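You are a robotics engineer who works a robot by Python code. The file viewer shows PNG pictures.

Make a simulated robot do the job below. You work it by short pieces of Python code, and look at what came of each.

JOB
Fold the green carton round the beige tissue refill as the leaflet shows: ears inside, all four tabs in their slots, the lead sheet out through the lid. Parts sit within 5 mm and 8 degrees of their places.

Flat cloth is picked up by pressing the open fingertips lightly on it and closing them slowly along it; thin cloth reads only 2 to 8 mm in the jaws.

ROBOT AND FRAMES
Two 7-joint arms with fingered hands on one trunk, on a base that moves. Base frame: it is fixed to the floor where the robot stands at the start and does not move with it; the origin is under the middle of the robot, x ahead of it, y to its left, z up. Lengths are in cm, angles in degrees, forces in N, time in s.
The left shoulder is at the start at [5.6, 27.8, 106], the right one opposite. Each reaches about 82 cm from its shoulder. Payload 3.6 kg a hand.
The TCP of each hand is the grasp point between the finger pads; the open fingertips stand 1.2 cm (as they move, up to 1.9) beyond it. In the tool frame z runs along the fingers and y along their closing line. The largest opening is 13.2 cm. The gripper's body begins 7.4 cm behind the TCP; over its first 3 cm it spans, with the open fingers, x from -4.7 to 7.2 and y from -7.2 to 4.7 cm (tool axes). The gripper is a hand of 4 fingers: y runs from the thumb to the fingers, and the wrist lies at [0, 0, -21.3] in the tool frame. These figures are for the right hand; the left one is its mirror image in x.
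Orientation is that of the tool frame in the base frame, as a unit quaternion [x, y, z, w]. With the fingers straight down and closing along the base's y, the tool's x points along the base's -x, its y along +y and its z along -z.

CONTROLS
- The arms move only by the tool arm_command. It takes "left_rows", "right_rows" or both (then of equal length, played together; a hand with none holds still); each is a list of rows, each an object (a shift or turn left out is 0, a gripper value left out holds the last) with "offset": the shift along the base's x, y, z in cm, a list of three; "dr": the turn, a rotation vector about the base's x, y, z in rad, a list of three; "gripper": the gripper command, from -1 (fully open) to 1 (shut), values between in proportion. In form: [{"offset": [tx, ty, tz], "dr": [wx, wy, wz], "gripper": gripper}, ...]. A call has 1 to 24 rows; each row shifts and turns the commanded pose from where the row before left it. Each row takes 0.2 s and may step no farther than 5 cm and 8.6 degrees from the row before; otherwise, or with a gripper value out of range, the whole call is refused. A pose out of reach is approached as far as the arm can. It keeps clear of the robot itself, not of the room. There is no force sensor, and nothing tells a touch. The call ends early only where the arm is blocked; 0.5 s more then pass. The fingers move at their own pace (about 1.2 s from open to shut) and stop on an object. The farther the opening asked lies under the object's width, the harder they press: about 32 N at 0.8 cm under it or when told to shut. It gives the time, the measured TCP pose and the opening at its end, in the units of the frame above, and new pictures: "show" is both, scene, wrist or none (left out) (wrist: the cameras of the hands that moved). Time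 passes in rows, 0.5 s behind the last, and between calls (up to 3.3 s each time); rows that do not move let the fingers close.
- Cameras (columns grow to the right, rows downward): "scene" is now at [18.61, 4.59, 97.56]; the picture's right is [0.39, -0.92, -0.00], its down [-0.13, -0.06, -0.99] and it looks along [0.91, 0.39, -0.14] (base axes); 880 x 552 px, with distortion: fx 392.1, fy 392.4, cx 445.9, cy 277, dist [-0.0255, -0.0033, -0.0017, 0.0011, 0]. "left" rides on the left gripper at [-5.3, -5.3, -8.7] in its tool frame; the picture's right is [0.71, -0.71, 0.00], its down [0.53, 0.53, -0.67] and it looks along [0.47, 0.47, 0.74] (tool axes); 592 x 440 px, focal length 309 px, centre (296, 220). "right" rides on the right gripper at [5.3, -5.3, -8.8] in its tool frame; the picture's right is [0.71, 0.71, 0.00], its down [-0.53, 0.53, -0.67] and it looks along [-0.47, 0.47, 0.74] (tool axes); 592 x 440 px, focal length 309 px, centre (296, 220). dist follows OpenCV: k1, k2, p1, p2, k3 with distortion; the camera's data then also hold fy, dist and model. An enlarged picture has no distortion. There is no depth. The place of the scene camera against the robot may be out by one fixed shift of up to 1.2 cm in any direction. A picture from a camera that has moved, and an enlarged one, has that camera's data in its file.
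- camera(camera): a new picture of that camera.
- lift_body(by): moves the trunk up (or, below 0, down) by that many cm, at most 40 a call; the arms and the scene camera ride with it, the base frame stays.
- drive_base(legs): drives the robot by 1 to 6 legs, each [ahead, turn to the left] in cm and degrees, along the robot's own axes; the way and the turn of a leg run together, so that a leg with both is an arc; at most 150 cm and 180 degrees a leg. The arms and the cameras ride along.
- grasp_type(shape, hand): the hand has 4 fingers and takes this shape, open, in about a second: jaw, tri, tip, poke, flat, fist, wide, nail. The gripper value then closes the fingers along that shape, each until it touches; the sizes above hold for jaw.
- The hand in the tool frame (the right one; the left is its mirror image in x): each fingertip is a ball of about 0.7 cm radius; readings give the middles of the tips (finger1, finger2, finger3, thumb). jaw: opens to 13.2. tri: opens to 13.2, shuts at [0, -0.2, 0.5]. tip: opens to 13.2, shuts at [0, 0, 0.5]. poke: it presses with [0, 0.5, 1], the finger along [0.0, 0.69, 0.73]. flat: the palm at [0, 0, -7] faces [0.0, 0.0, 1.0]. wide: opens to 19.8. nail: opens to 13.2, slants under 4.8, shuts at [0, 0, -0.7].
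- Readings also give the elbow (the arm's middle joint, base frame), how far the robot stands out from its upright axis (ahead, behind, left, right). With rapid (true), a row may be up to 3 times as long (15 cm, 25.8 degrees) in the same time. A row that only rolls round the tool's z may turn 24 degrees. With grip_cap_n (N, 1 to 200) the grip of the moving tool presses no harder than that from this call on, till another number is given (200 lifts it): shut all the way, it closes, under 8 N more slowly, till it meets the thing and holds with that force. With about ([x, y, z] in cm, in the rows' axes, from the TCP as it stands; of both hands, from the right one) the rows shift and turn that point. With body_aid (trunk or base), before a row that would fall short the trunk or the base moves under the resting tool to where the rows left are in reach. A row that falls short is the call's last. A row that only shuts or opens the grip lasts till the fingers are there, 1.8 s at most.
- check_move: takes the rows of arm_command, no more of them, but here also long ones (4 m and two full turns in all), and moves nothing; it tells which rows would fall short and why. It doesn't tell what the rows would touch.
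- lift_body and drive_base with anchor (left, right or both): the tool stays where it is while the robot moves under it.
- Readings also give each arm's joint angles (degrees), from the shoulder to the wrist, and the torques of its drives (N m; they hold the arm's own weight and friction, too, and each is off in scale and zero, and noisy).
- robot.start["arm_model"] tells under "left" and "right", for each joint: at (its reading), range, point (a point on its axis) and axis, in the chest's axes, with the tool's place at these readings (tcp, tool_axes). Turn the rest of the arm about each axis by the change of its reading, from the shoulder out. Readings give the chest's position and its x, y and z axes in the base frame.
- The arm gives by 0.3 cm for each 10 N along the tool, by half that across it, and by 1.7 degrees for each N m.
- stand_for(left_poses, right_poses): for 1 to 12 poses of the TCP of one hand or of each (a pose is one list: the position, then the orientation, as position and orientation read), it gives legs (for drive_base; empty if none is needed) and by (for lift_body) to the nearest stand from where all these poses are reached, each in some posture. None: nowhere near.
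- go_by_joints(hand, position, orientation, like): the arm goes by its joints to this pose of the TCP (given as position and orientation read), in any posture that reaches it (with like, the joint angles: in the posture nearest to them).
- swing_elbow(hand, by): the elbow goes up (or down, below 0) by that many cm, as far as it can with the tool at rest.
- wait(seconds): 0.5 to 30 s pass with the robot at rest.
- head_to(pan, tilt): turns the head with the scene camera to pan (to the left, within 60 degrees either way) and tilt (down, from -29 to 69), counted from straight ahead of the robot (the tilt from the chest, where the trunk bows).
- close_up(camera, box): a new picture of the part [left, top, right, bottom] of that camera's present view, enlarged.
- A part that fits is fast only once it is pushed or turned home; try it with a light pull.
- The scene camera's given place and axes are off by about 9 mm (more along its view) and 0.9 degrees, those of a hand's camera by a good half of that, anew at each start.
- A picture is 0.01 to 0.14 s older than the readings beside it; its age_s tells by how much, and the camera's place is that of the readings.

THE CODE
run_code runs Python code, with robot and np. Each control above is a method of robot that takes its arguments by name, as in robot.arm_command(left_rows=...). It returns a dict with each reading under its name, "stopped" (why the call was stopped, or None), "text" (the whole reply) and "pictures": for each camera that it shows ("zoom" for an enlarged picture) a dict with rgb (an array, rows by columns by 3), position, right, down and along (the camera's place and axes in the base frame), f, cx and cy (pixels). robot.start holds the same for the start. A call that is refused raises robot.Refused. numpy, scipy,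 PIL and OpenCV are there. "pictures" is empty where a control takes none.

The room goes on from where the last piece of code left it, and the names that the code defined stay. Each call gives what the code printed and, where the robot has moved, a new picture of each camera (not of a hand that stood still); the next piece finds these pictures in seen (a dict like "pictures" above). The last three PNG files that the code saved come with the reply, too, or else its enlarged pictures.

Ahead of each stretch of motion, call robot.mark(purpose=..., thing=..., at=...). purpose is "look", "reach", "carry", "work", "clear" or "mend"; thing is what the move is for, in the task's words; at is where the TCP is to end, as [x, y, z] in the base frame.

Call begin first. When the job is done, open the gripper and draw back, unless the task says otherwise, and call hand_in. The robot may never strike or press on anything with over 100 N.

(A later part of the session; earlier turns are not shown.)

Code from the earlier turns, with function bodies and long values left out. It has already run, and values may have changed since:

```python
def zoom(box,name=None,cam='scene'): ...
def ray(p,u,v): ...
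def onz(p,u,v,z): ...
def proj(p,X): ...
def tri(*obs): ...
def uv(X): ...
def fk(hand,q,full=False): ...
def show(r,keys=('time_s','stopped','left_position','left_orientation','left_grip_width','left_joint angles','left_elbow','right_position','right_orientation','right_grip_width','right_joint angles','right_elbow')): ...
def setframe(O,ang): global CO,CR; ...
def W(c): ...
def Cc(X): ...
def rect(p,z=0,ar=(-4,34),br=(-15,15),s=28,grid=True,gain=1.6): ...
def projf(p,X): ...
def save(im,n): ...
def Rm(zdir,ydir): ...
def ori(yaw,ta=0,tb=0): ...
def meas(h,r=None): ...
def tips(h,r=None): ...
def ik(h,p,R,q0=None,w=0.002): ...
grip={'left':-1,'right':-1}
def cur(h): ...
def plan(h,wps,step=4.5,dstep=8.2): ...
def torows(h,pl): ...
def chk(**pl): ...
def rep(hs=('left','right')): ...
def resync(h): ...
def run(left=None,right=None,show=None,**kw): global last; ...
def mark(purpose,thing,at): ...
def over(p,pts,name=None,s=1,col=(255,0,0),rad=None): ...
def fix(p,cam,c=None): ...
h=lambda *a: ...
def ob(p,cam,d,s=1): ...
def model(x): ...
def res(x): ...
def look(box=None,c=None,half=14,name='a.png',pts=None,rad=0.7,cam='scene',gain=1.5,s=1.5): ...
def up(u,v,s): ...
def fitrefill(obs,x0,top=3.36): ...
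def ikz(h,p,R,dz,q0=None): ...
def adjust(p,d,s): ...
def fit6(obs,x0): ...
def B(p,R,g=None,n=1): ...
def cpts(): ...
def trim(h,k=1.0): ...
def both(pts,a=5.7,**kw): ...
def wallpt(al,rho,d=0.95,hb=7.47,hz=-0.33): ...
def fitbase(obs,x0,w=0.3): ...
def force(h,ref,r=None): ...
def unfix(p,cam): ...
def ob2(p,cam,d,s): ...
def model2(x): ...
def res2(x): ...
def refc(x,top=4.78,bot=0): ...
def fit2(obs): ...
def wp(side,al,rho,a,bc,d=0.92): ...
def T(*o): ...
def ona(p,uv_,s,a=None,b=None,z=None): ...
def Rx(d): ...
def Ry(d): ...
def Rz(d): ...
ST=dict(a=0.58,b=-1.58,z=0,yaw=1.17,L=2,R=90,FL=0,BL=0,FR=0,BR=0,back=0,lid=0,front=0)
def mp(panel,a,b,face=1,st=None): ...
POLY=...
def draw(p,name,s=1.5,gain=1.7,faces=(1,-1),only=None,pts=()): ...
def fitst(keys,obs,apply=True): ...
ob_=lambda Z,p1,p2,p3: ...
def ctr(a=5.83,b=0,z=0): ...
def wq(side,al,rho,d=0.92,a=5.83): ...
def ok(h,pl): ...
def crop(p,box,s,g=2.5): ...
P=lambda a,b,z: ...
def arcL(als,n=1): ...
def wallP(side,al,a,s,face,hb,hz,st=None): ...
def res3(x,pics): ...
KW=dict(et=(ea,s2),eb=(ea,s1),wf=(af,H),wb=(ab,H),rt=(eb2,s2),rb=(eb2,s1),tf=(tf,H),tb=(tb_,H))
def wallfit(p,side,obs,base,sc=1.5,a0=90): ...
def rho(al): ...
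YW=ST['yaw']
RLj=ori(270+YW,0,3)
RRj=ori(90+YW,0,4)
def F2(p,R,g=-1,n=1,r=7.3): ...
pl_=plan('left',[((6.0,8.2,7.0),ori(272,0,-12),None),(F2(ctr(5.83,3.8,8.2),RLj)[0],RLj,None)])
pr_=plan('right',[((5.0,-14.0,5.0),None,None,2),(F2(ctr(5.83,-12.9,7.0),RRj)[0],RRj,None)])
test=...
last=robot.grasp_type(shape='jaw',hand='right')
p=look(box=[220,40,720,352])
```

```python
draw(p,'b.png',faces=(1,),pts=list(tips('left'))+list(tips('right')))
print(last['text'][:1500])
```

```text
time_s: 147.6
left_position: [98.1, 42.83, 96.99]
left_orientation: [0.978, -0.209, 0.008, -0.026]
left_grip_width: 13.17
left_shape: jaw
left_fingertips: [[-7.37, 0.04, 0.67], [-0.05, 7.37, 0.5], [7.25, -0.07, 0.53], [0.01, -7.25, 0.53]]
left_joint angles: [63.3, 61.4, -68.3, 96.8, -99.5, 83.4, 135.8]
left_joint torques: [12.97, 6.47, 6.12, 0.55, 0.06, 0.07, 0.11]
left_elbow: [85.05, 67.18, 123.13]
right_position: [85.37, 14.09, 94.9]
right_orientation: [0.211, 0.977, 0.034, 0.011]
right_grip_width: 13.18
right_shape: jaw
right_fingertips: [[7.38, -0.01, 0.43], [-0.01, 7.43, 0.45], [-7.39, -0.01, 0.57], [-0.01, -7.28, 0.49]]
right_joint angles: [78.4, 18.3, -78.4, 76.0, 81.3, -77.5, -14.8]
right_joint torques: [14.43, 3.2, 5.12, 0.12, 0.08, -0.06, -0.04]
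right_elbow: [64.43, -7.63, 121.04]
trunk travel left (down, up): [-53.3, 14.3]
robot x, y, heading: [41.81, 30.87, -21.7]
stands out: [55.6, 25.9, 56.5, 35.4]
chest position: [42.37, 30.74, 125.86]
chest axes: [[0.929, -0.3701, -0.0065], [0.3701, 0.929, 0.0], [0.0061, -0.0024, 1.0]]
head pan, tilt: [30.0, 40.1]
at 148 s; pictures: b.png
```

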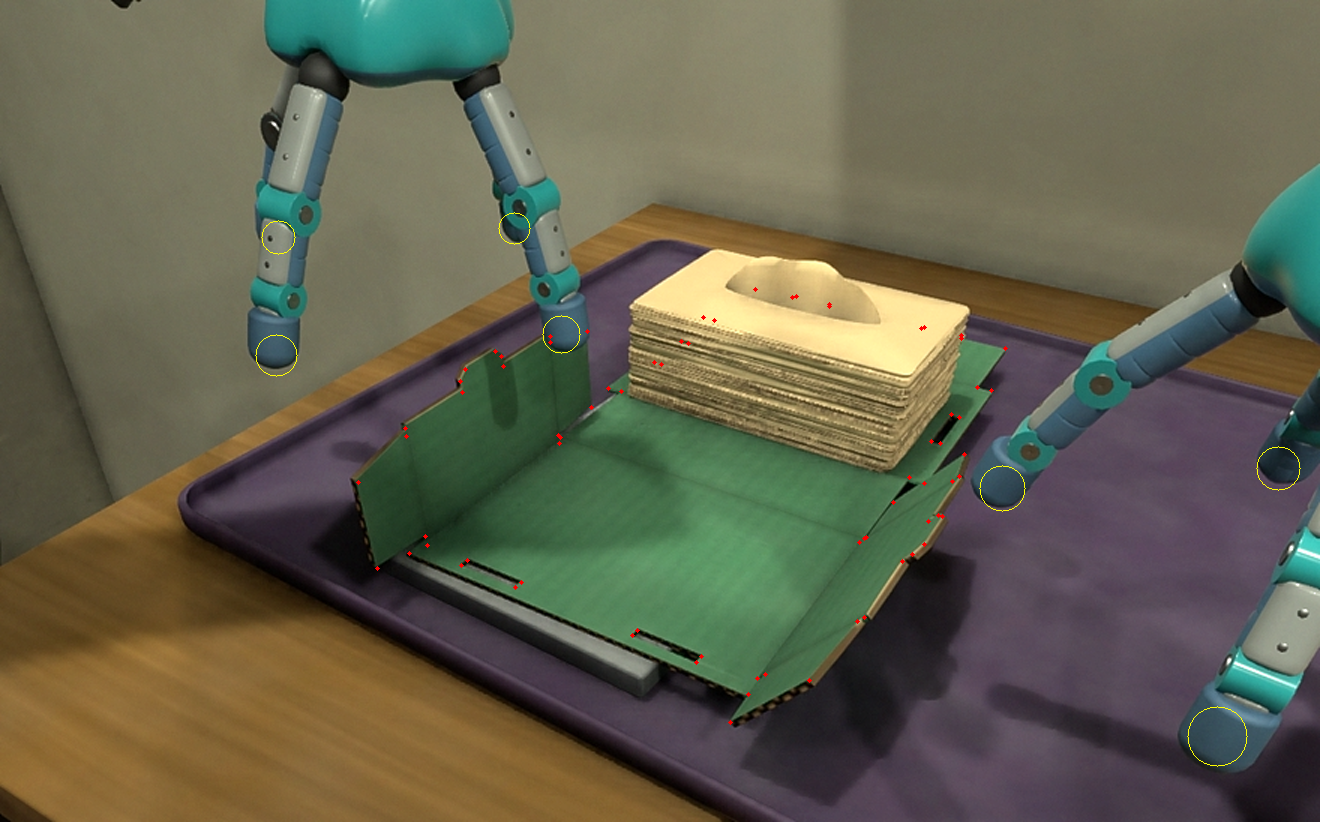

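```python
pl_=plan('left',[F2(ctr(5.83,3.8,1.6),RLj,n=2),F2(ctr(5.83,3.8,1.0),RLj)])
pr_=plan('right',[F2(ctr(5.83,-12.9,4.2),RRj,n=2),F2(ctr(5.83,-12.6,3.8),RRj)])
mark('reach','base of the green carton',pl_[-1][0])
run(left=pl_,right=pr_); refL=last
run(left=plan('left',[F2(ctr(5.83,3.8,0.1),RLj,n=2)]))
print(force('left',refL),tips('left'),last['left_fingertips'])
p=look(box=[220,40,720,352])
```

```text
left tcp [5.92 9.01 1.85] err [ 0.01  0.1  -0.03] rot [ 0.12 -0.11  0.06] w 13.17 
   q [57.7, 56.7, -71.2, 91.2, -105.3, 76.8, 134.6] elbow [-16.96  23.56  31.03] tq [13.24, 7.4, 6.15, 0.81, 0.02, 0.08, 0.12]
right tcp [  7.51 -21.94   3.81] err [-0.03  0.09  0.02] rot [ 0.09 -0.19 -0.17] w 13.17 
   q [75.9, 15.8, -79.9, 72.6, 79.0, -75.0, -15.8] elbow [ -1.52 -49.83  31.03] tq [14.85, 3.41, 5.19, 0.33, 0.08, -0.12, -0.02]
left tcp [5.89 9.01 1.13] err [-0.01  0.1   0.15] rot [-0.47 -0.15  0.08] w 13.17 
   q [57.0, 56.3, -71.1, 90.3, -105.5, 75.7, 133.9] elbow [-17.17  23.69  30.92] tq [10.44, 5.8, 4.69, 0.83, -0.01, -0.12, 0.16]
[-0.73  0.51  6.38] [[-1.46  8.6   0.42]
 [ 6.27  1.66  0.26]
 [13.13  9.49  0.64]
 [ 5.51 16.26  0.92]] [[-7.37, 0.04, 0.67], [-0.03, 7.39, 0.55], [7.25, -0.07, 0.53], [0.01, -7.25, 0.53]]
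at 150 s; pictures: scene, right, left, a.png
```

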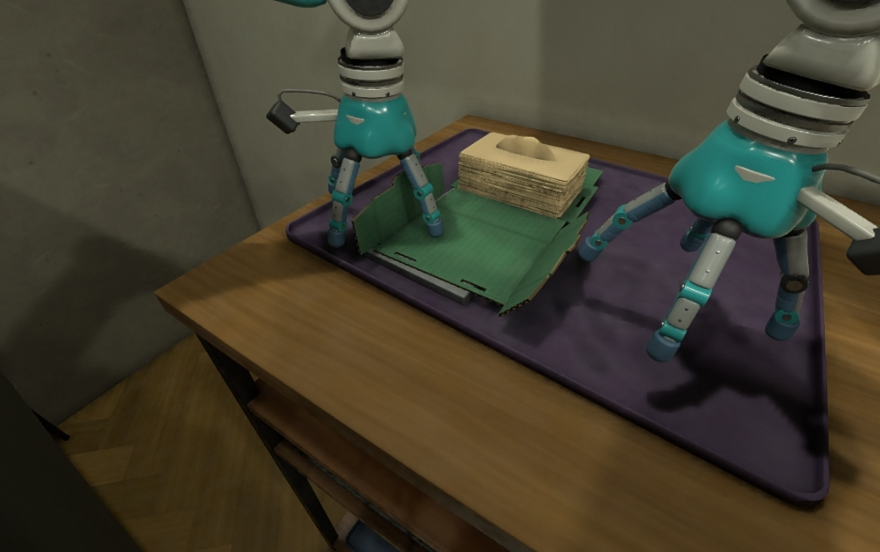

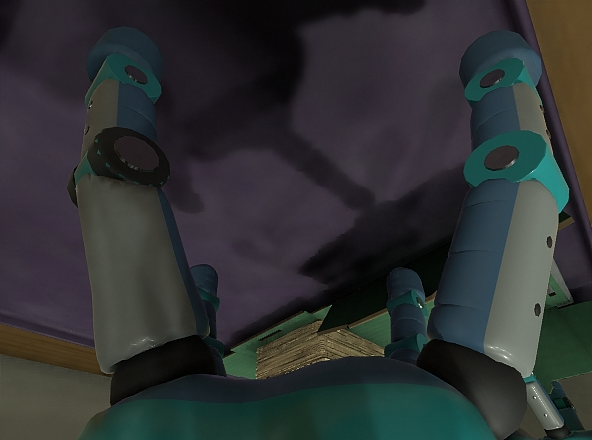

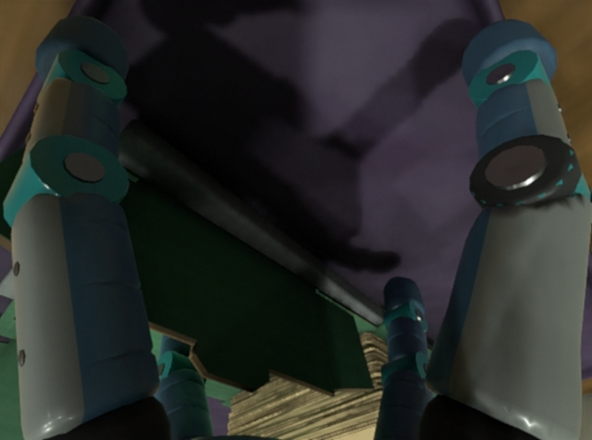

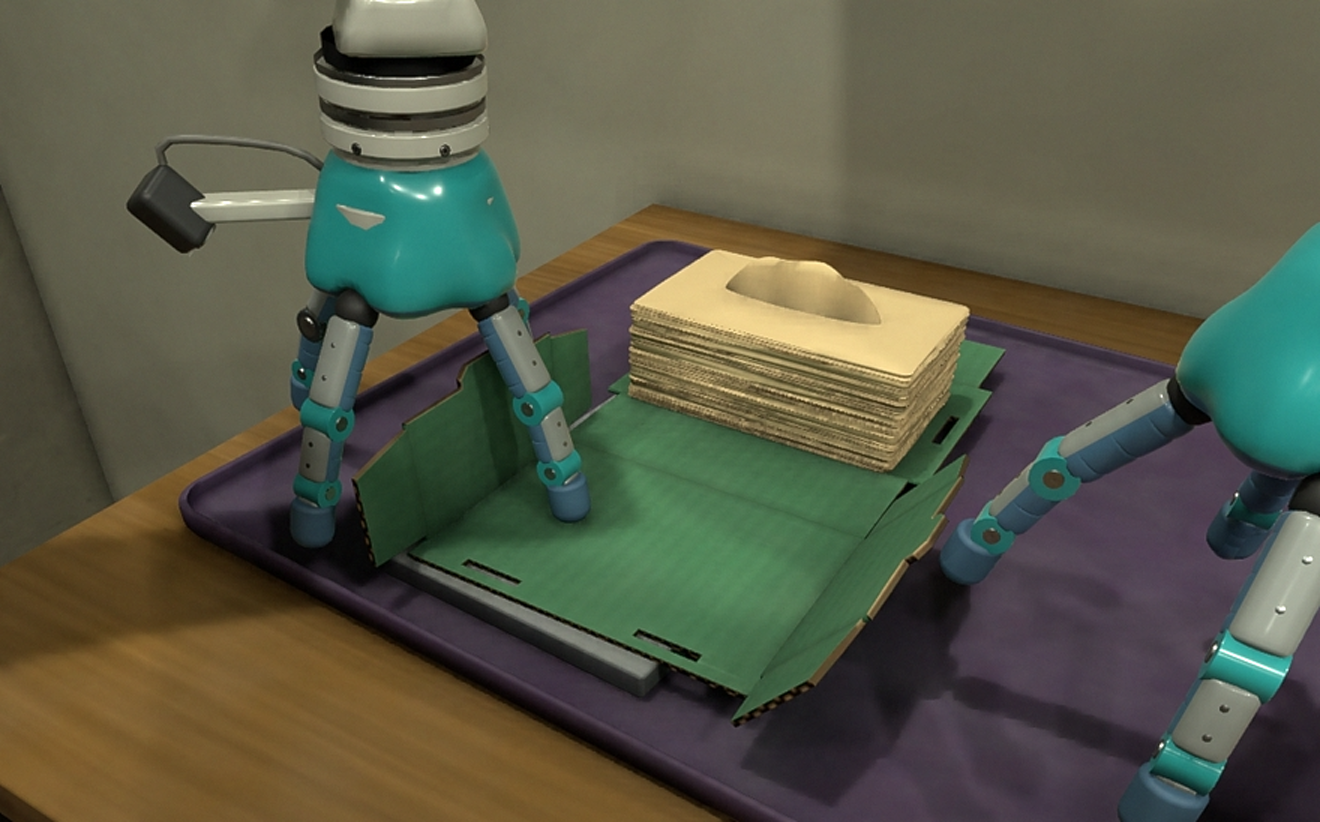

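```python
pl_=plan('left',[F2(ctr(5.83,3.8,-0.12),RLj)])
def rho2(al): return float(np.interp(al,[50,70,90,110,130,150],[4.5,4.4,4.4,4.4,4.4,4.4]))
pr_=plan('right',[F2(ctr(5.83,-12.0,3.7),RRj),F2(ctr(5.83,-11.0,3.7),RRj)]+[F2(wq(-1,al,rho2(al),0.85),RRj) for al in (70,80,90,100,108,116,123,130)])
mark('work','right end wall of the green carton',pr_[-1][0])
run(left=pl_,right=pr_)
print(force('left',refL),tips('right'),last['right_fingertips'])
p=look(box=[220,40,720,352])
```

```text
left tcp [5.91 8.87 1.21] err [ 0.01 -0.04  0.45] rot [-1.13 -0.32 -0.03] w 13.16 
   q [56.9, 56.4, -70.9, 90.3, -105.1, 75.4, 133.6] elbow [-17.28  23.62  31.08] tq [9.9, 5.51, 3.48, 0.53, -0.34, 0.23, 0.24]
right tcp [  7.18 -14.85   3.89] err [0.02 0.01 0.11] rot [ 0.34 -0.24 -0.17] w 13.18 
   q [79.7, 1.2, -79.3, 53.3, 81.2, -74.7, -20.2] elbow [ -3.92 -42.61  31.3 ] tq [14.04, 2.29, 4.45, -0.44, 0.09, 0.02, -0.03]
[-0.43 -1.37  8.27] [[ -0.15 -15.15   3.28]
 [  6.83  -7.33   4.01]
 [ 14.51 -14.42   3.41]
 [  7.56 -22.06   2.85]] [[7.34, 0.03, 0.55], [-0.02, 7.52, 0.45], [-7.34, 0.02, 0.54], [-0.01, -7.28, 0.49]]
at 153 s; pictures: scene, right, a.png
```

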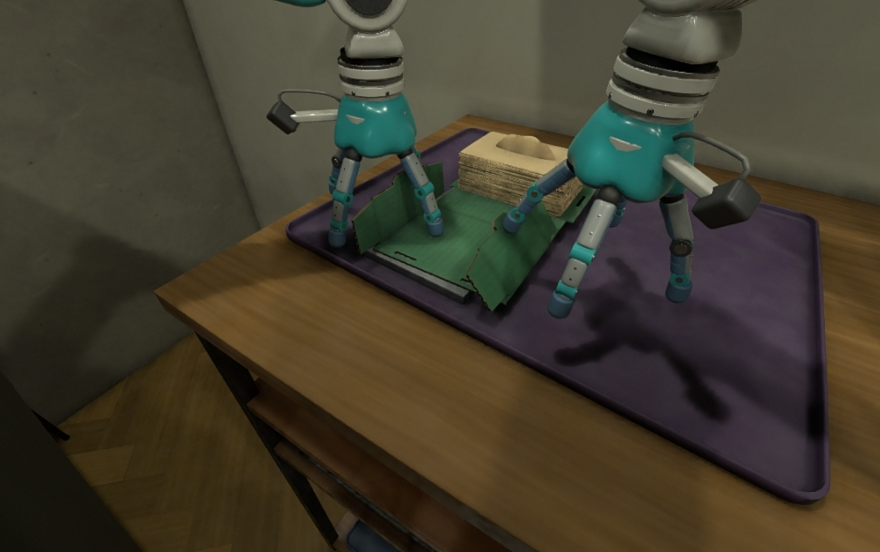

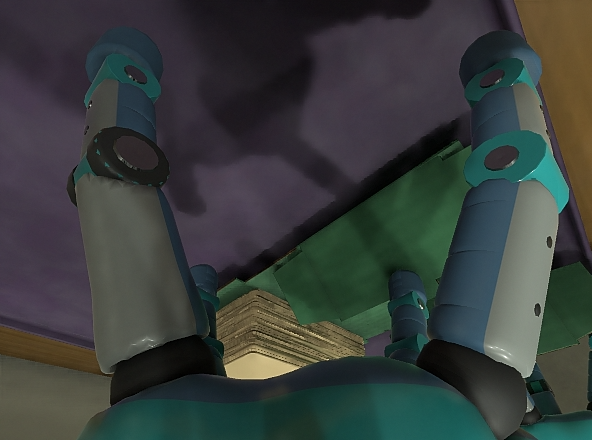

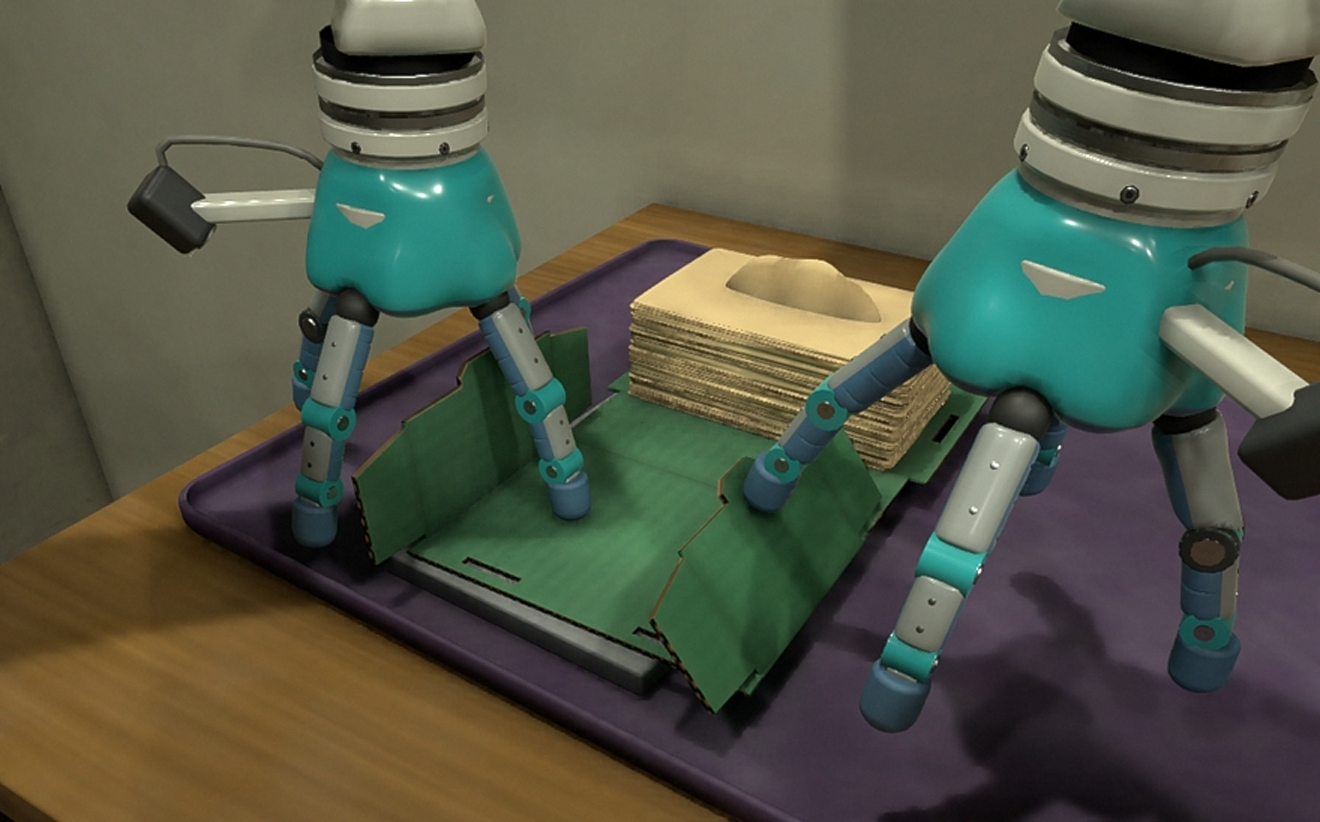

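```python
print(KW); print(POLY)
ST['R']=130
draw(p,'b.png',faces=(1,-1),only=['R','FR','BR','base'])
z=look(box=[400,170,600,330],name='a.png')
```

```text
{'et': (np.float64(-1.9474278499103588), np.float64(4.426424543210164)), 'eb': (np.float64(-1.9474278499103588), np.float64(0.5922094348789021)), 'wf': (np.float64(0.9771001890469447), np.float64(5.373373847869945)), 'wb': (np.float64(10.611905037392662), np.float64(5.373373847869945)), 'rt': (np.float64(13.60191391177869), np.float64(4.426424543210164)), 'rb': (np.float64(13.60191391177869), np.float64(0.5922094348789021)), 'tf': (np.float64(4.389290817328003), np.float64(5.373373847869945)), 'tb': (np.float64(7.218692630883809), np.float64(5.373373847869945))}
[('base', [(0, 7.6), (0, -7.6), (11.0, -7.6), (11.0, 7.6)]), ('back', [(11.0, 7.6), (11.0, -7.6), (16.58, -7.6), (16.58, 7.6)]), ('lid', [(16.46, 8.32), (16.46, -8.32), (26.96, -8.32), (26.96, 8.32)]), ('front', [(26.94, 7.6), (26.94, -7.6), (32.35, -7.6), (32.35, -5.15), (32.65, -5.05), (32.65, -2.9), (32.35, -2.8), (32.35, 2.8), (32.65, 2.9), (32.65, 5.05), (32.35, 5.15), (32.35, 7.6)]), ('L', [(0.96, 7.6), (0.96, 12.9), (4.45, 12.9), (4.45, 13.35), (4.85, 13.7), (6.8, 13.7), (7.2, 13.35), (7.2, 12.9), (10.69, 12.9), (10.69, 7.6)]), ('FL', [(0.96, 8.05), (-1.9, 8.19), (-1.9, 12.06), (0.96, 12.6)]), ('BL', [(10.69, 8.05), (13.6, 8.19), (13.6, 12.06), (10.69, 12.6)]), ('base', [(0.52, 2.65), (0.9, 2.65), (0.9, 5.3), (0.52, 5.3)]), ('lid', [(20.3, 7.39), (23.35, 7.39), (23.35, 7.8), (20.3, 7.8)]), ('R', [(0.96, -7.6), (0.96, -12.9), (4.45, -12.9), (4.45, -13.35), (4.85, -13.7), (6.8, -13.7), (7.2, -13.35), (7.2, -12.9), (10.69, -12.9), (10.69, -7.6)]), ('FR', [(0.96, -8.05), (-1.9, -8.19), (-1.9, -12.06), (0.96, -12.6)]), ('BR', [(10.69, -8.05), (13.6, -8.19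), (13.6, -12.06), (10.69, -12.6)]), ('base', [(0.52, -2.65), (0.9, -2.65), (0.9, -5.3), (0.52, -5.3)]), ('lid', [(20.3, -7.39), (23.35, -7.39), (23.35, -7.8), (20.3, -7.8)])]
at 153 s; pictures: b.png, a.png
```

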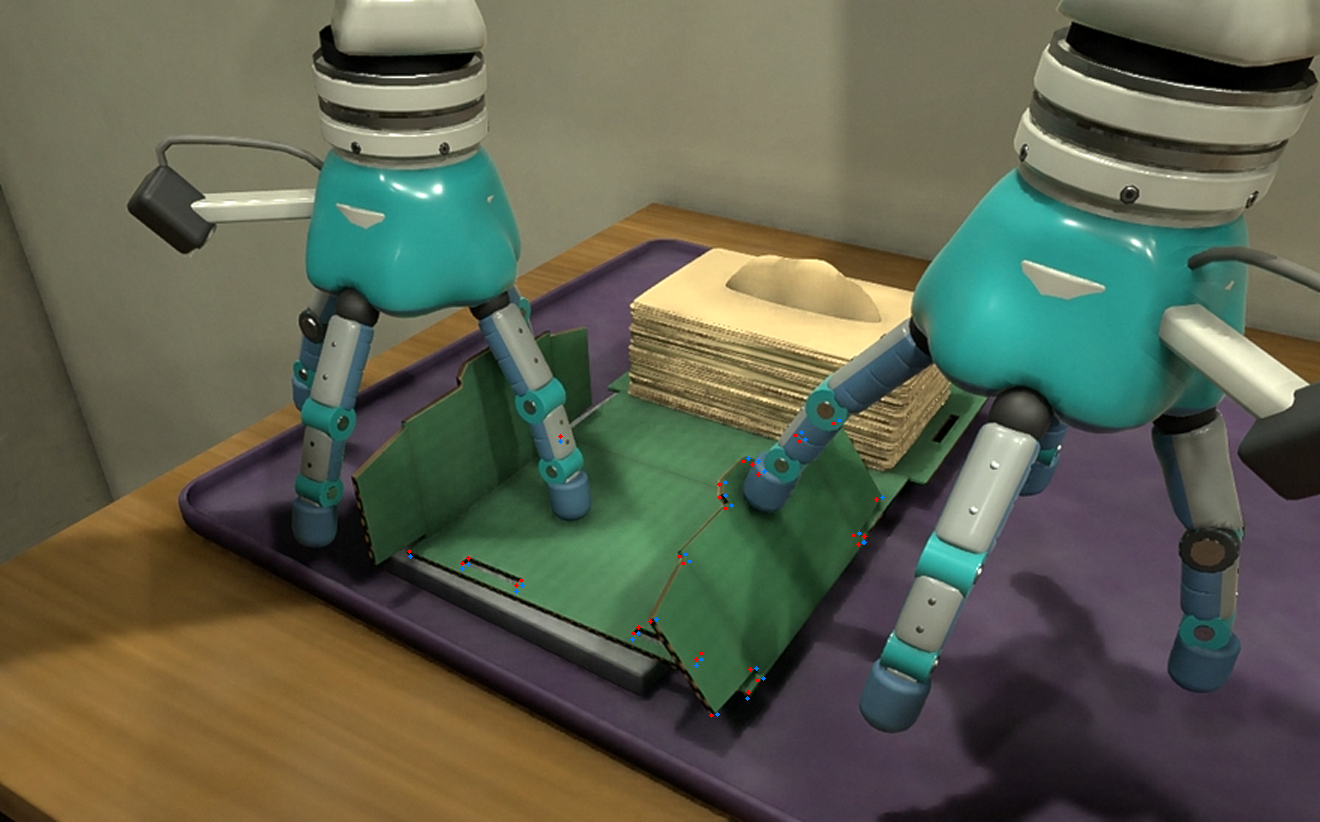

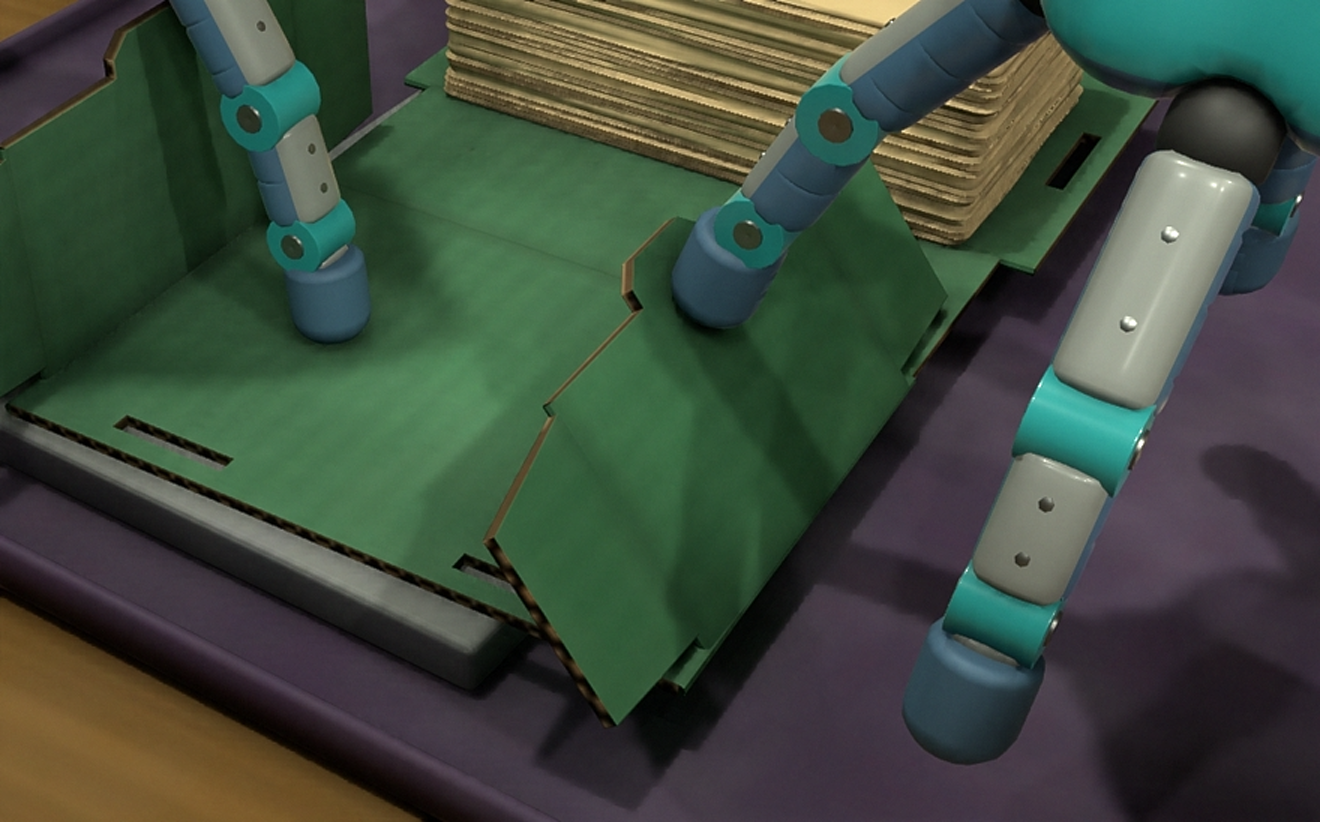

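```python
refR=last
pr_=plan('right',[F2(wq(-1,al,4.4,0.85),RRj) for al in (136,141,145,147.5)])
print(ok('right',pr_))
run(right=pr_)
print(force('right',refR),tips('right')[1],last['right_fingertips'])
z=look(box=[400,170,600,330],name='a.png'); ST['R']=144
draw(z,'b.png',faces=(1,-1),only=['R','FR','BR','base'])
```

```text
OK
right tcp [  7.12 -13.76   3.09] err [0.01 0.03 0.15] rot [ 0.56 -0.19 -0.06] w 13.17 
   q [79.4, -1.6, -79.2, 49.1, 81.0, -73.7, -21.8] elbow [ -4.77 -41.15  30.82] tq [12.74, 1.87, 3.22, 0.31, -0.04, 0.12, 0.08]
[-0.27 -0.79  4.01] [ 6.77 -6.56  3.19] [[7.34, 0.03, 0.55], [-0.02, 7.19, 0.47], [-7.34, 0.02, 0.54], [-0.01, -7.28, 0.49]]
at 154 s; pictures: scene, right, a.png, b.png
```

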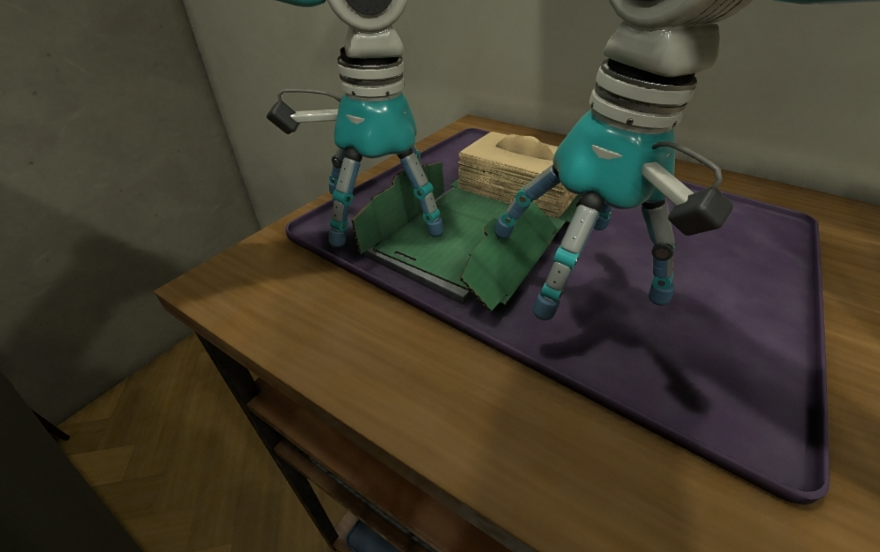

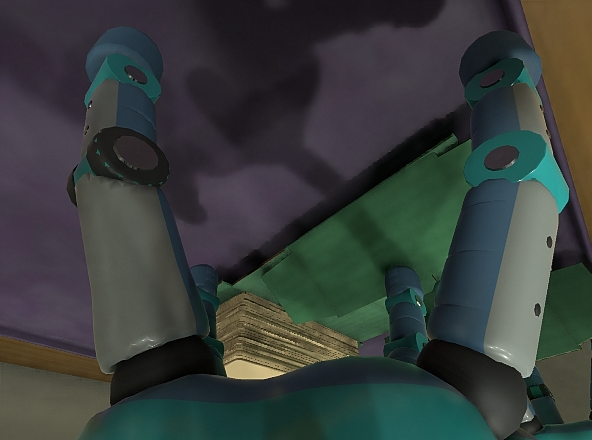

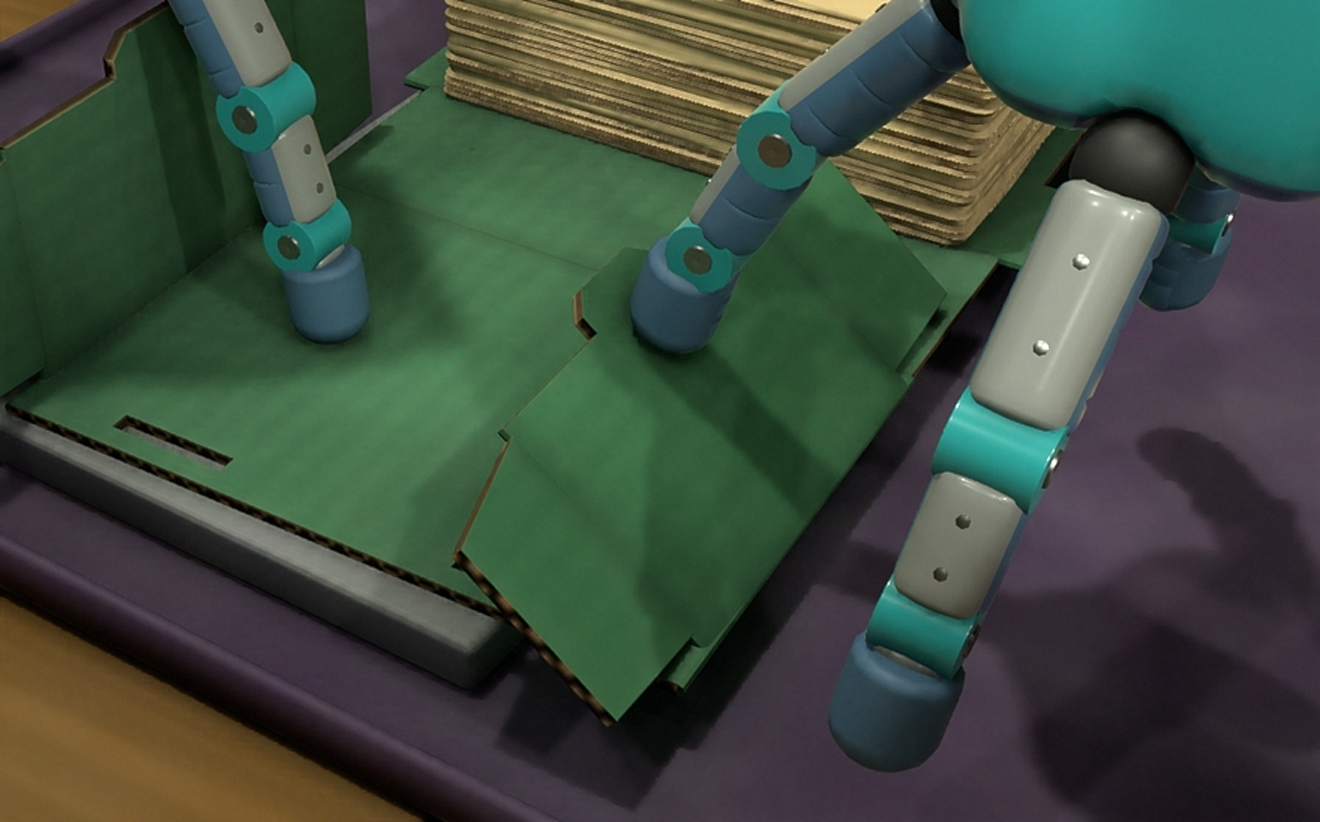

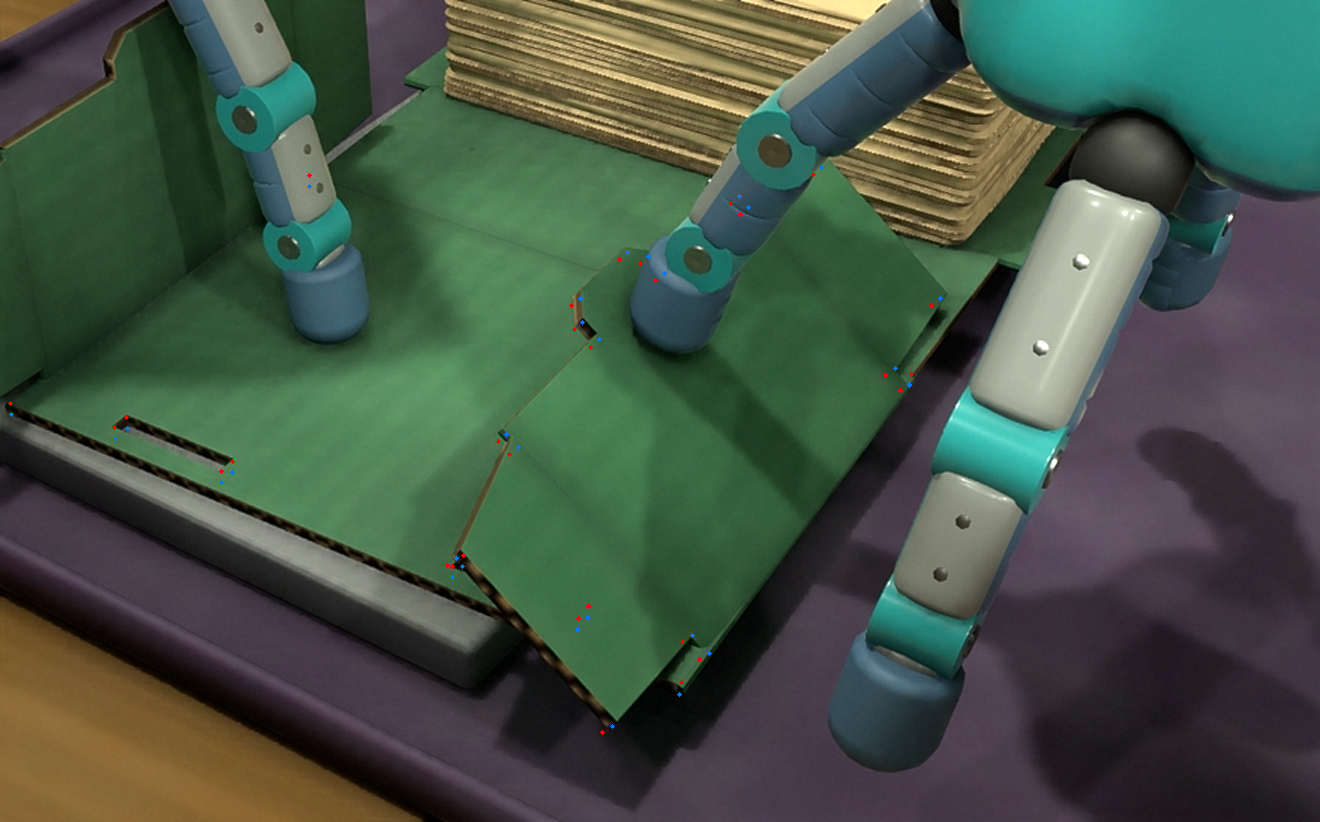

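```python
def gof(r): return float(np.clip(1-(r-0.7)/3.3,-1,1))
def wpt(side,u,s,al=87,a=5.83):
    t=np.radians(al); return ctr(a,side*(7.6+s*np.cos(t)-u*np.sin(t)),-0.13+s*np.sin(t)+u*np.cos(t))
def EP(side,u,r,s,R,n=1,al=87,a=5.83): return (wpt(side,u,s,al,a)-0.5*R[:,2],R,gof(r),n)
def eur(th,l,d=0.98):
    t=np.radians(th); return l*np.sin(t)-d*np.cos(t), 4.87+l*np.cos(t)+d*np.sin(t)
for th,l in [(0,2.4),(20,2.2),(40,2.25),(60,2.3),(75,2.3),(90,2.3),(105,2.35),(120,2.45),(135,2.55),(150,2.62)]: print(th,np.round(eur(th,l),2))
for tb in (10,12,14,16,18):
    RRe=ori(90+YW,0,tb)
    t=plan('right',[F2(wq(-1,80,4.4,0.85),RRj),EP(-1,-4,7.3,5.8,RRe),EP(-1,-1.6,7.3,3.2,RRe),EP(-1,2.5,7.3,3.2,RRe)])
    print(tb,ok('right',t))
```

```text
0 [-0.98  7.27]
20 [-0.17  7.27]
40 [0.7  7.22]
60 [1.5  6.87]
75 [1.97 6.41]
90 [2.3  5.85]
105 [2.52 5.21]
120 [2.61 4.49]
135 [2.5  3.76]
150 [2.16 3.09]
10 right hand would fall short: row 6 (row 6: the arm would meet the robot's body; short by 2.6 cm and 0.0 degrees; no clear posture reaches the last pos
12 right hand would fall short: row 6 (row 6: the arm would meet the robot's body; short by 1.8 cm and 0.0 degrees; the last pose is in reach with the tr
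14 right hand would fall short: row 6 (row 6: the arm would meet the robot's body; short by 1.2 cm and 0.0 degrees; the last pose is in reach with the tr
16 right hand would fall short: row 6 (row 6: the arm would meet the robot's body; short by 0.4 cm and 0.0 degrees; the last pose is in reach with the tr
18 OK
at 154 s; pictures: scene
```

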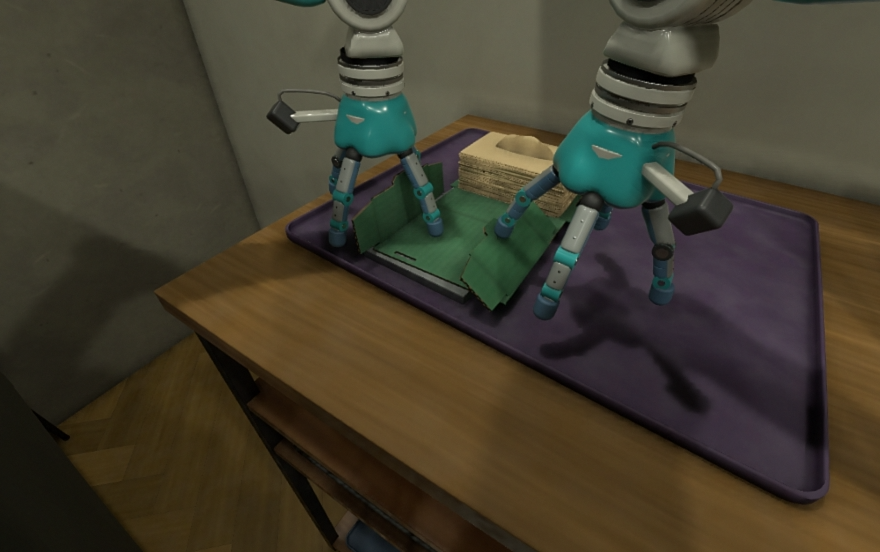

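```python
RRe=ori(90+YW,0,18)
last=robot.wait(seconds=11)
pr_=plan('right',[F2(wq(-1,al,4.5,0.85),RRj) for al in (138,126,114,102,92,82)]+[F2(ctr(5.83,-9.6,6.0),ori(90+YW,0,10)),F2(ctr(5.83,-8.4,7.9),RRe),EP(-1,-3.6,7.3,5.5,RRe),EP(-1,-2.0,7.3,4.6,RRe),EP(-1,-1.6,7.3,3.2,RRe)])
print(ok('right',pr_),len(pr_))
mark('reach','ears of the right end wall',pr_[-1][0])
run(right=pr_)
print(force('left',refL),tips('right'))
z=look(box=[340,120,620,330],name='a.png'); ST['R']=86
draw(z,'b.png',faces=(1,-1),only=['R','FR','BR','base'])
```

```text
OK 11
right tcp [  7.1  -11.61   3.41] err [ 0.11  0.04 -0.05] rot [-0.    0.   -0.09] w 13.19 
   q [74.5, 4.0, -75.5, 58.5, 79.1, -63.6, -20.8] elbow [ -3.55 -44.66  29.66] tq [14.03, 2.35, 4.06, 0.91, -0.02, 0.15, 0.02]
[-0.47 -1.3   8.71] [[ -0.23 -11.77   2.78]
 [  6.71  -4.54   5.19]
 [ 14.43 -11.07   3.02]
 [  7.48 -18.37   0.7 ]]
at 168 s; pictures: scene, right, a.png, b.png
```

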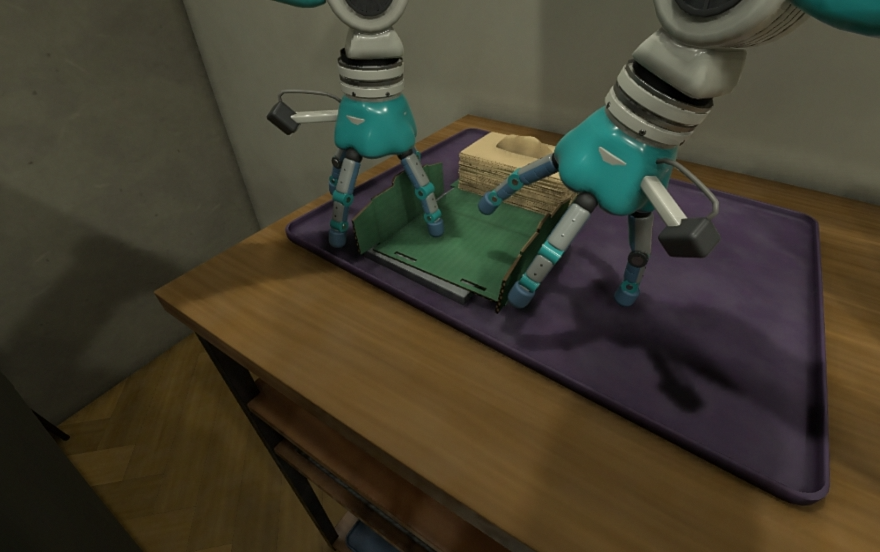

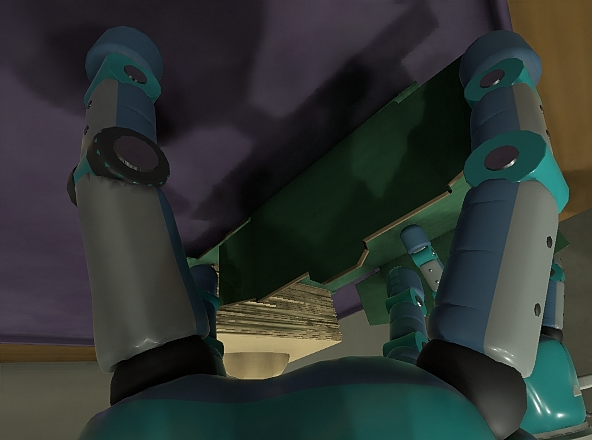

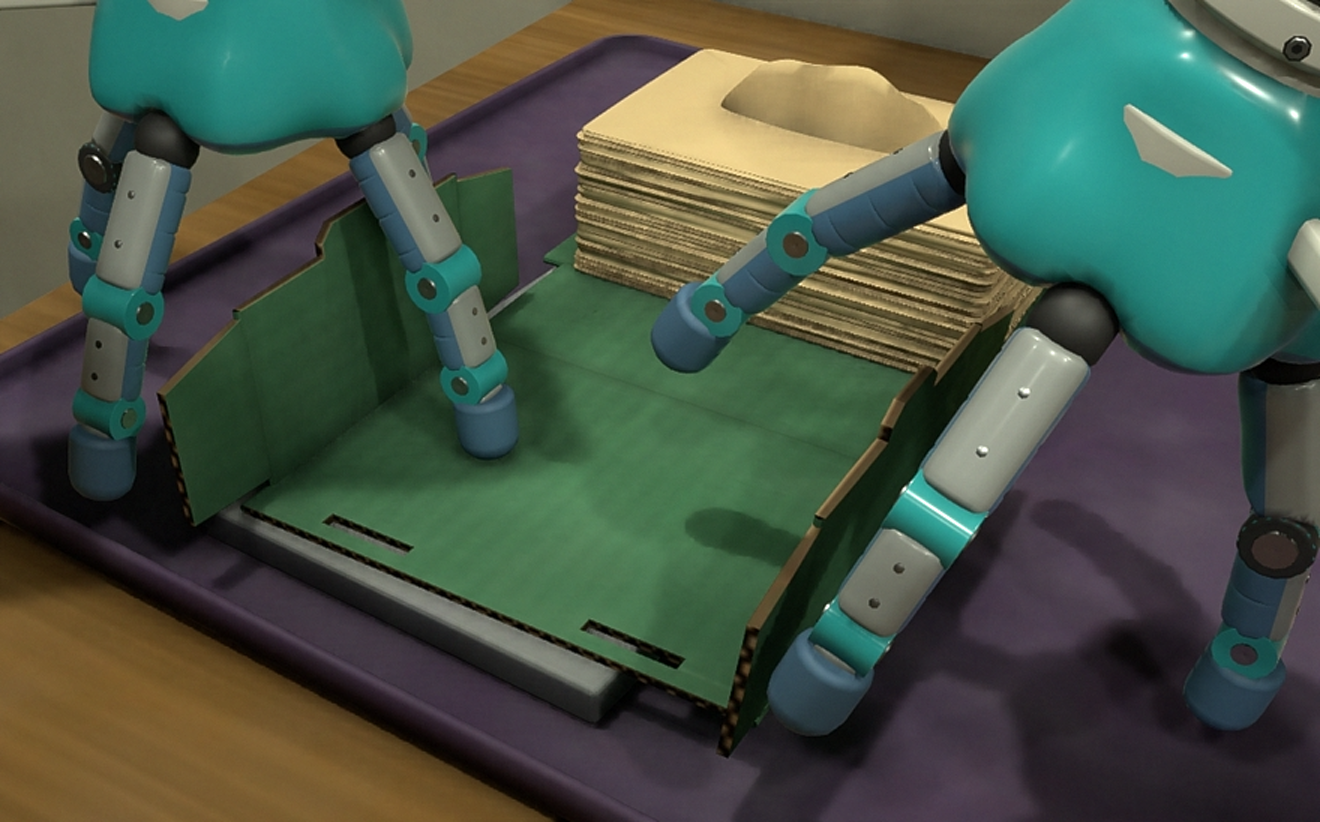

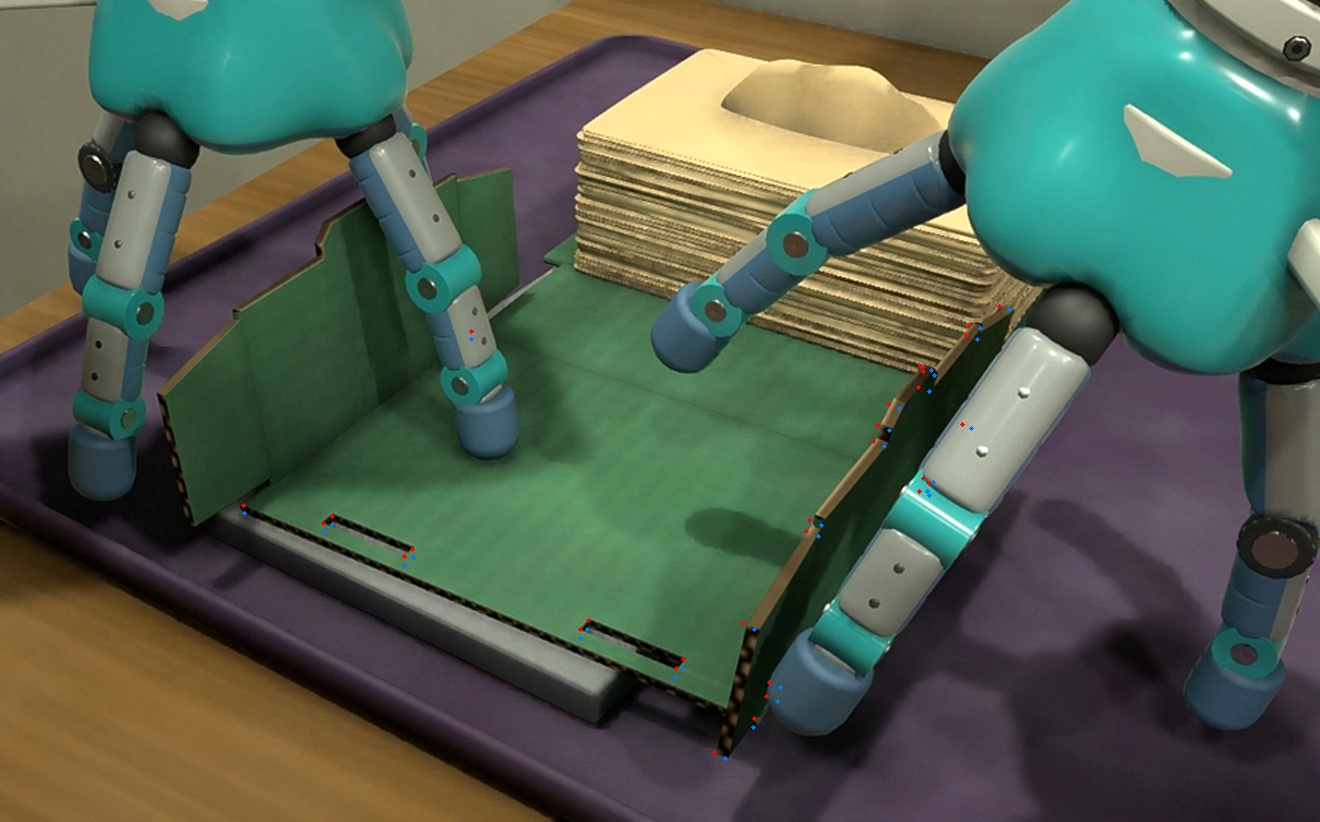

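```python
pr_=plan('right',[EP(-1,u,r,3.1,RRe) for u,r in [(-0.8,7.3),(0.0,7.3),(0.7,7.3),(1.3,7.0),(1.85,6.65),(2.2,6.25),(2.45,5.85),(2.55,5.4)]])
print(ok('right',pr_),len(pr_))
mark('work','ears of the right end wall',pr_[-1][0])
run(right=pr_)
print(force('left',refL),tips('right'),last['right_fingertips'])
z=look(box=[340,120,620,330],name='a.png')
```

```text
OK 8
right tcp [ 6.66 -7.38  3.61] err [-0.11  0.12  0.04] rot [-0.13  0.12 -0.32] w 9.4 
   q [77.1, -5.9, -73.5, 43.8, 80.4, -63.5, -25.7] elbow [ -5.66 -39.54  29.47] tq [13.47, 2.08, 3.78, 0.87, 0.12, 0.18, 0.06]
[1.65 2.92 9.3 ] [[  1.21  -7.39   3.02]
 [  6.41  -2.09   4.85]
 [ 12.15  -7.01   3.23]
 [  6.91 -12.33   1.44]] [[5.46, 0.07, 0.56], [0.0, 5.42, 0.44], [-5.49, -0.02, 0.47], [0.01, -5.38, 0.55]]
at 171 s; pictures: scene, right, a.png
```

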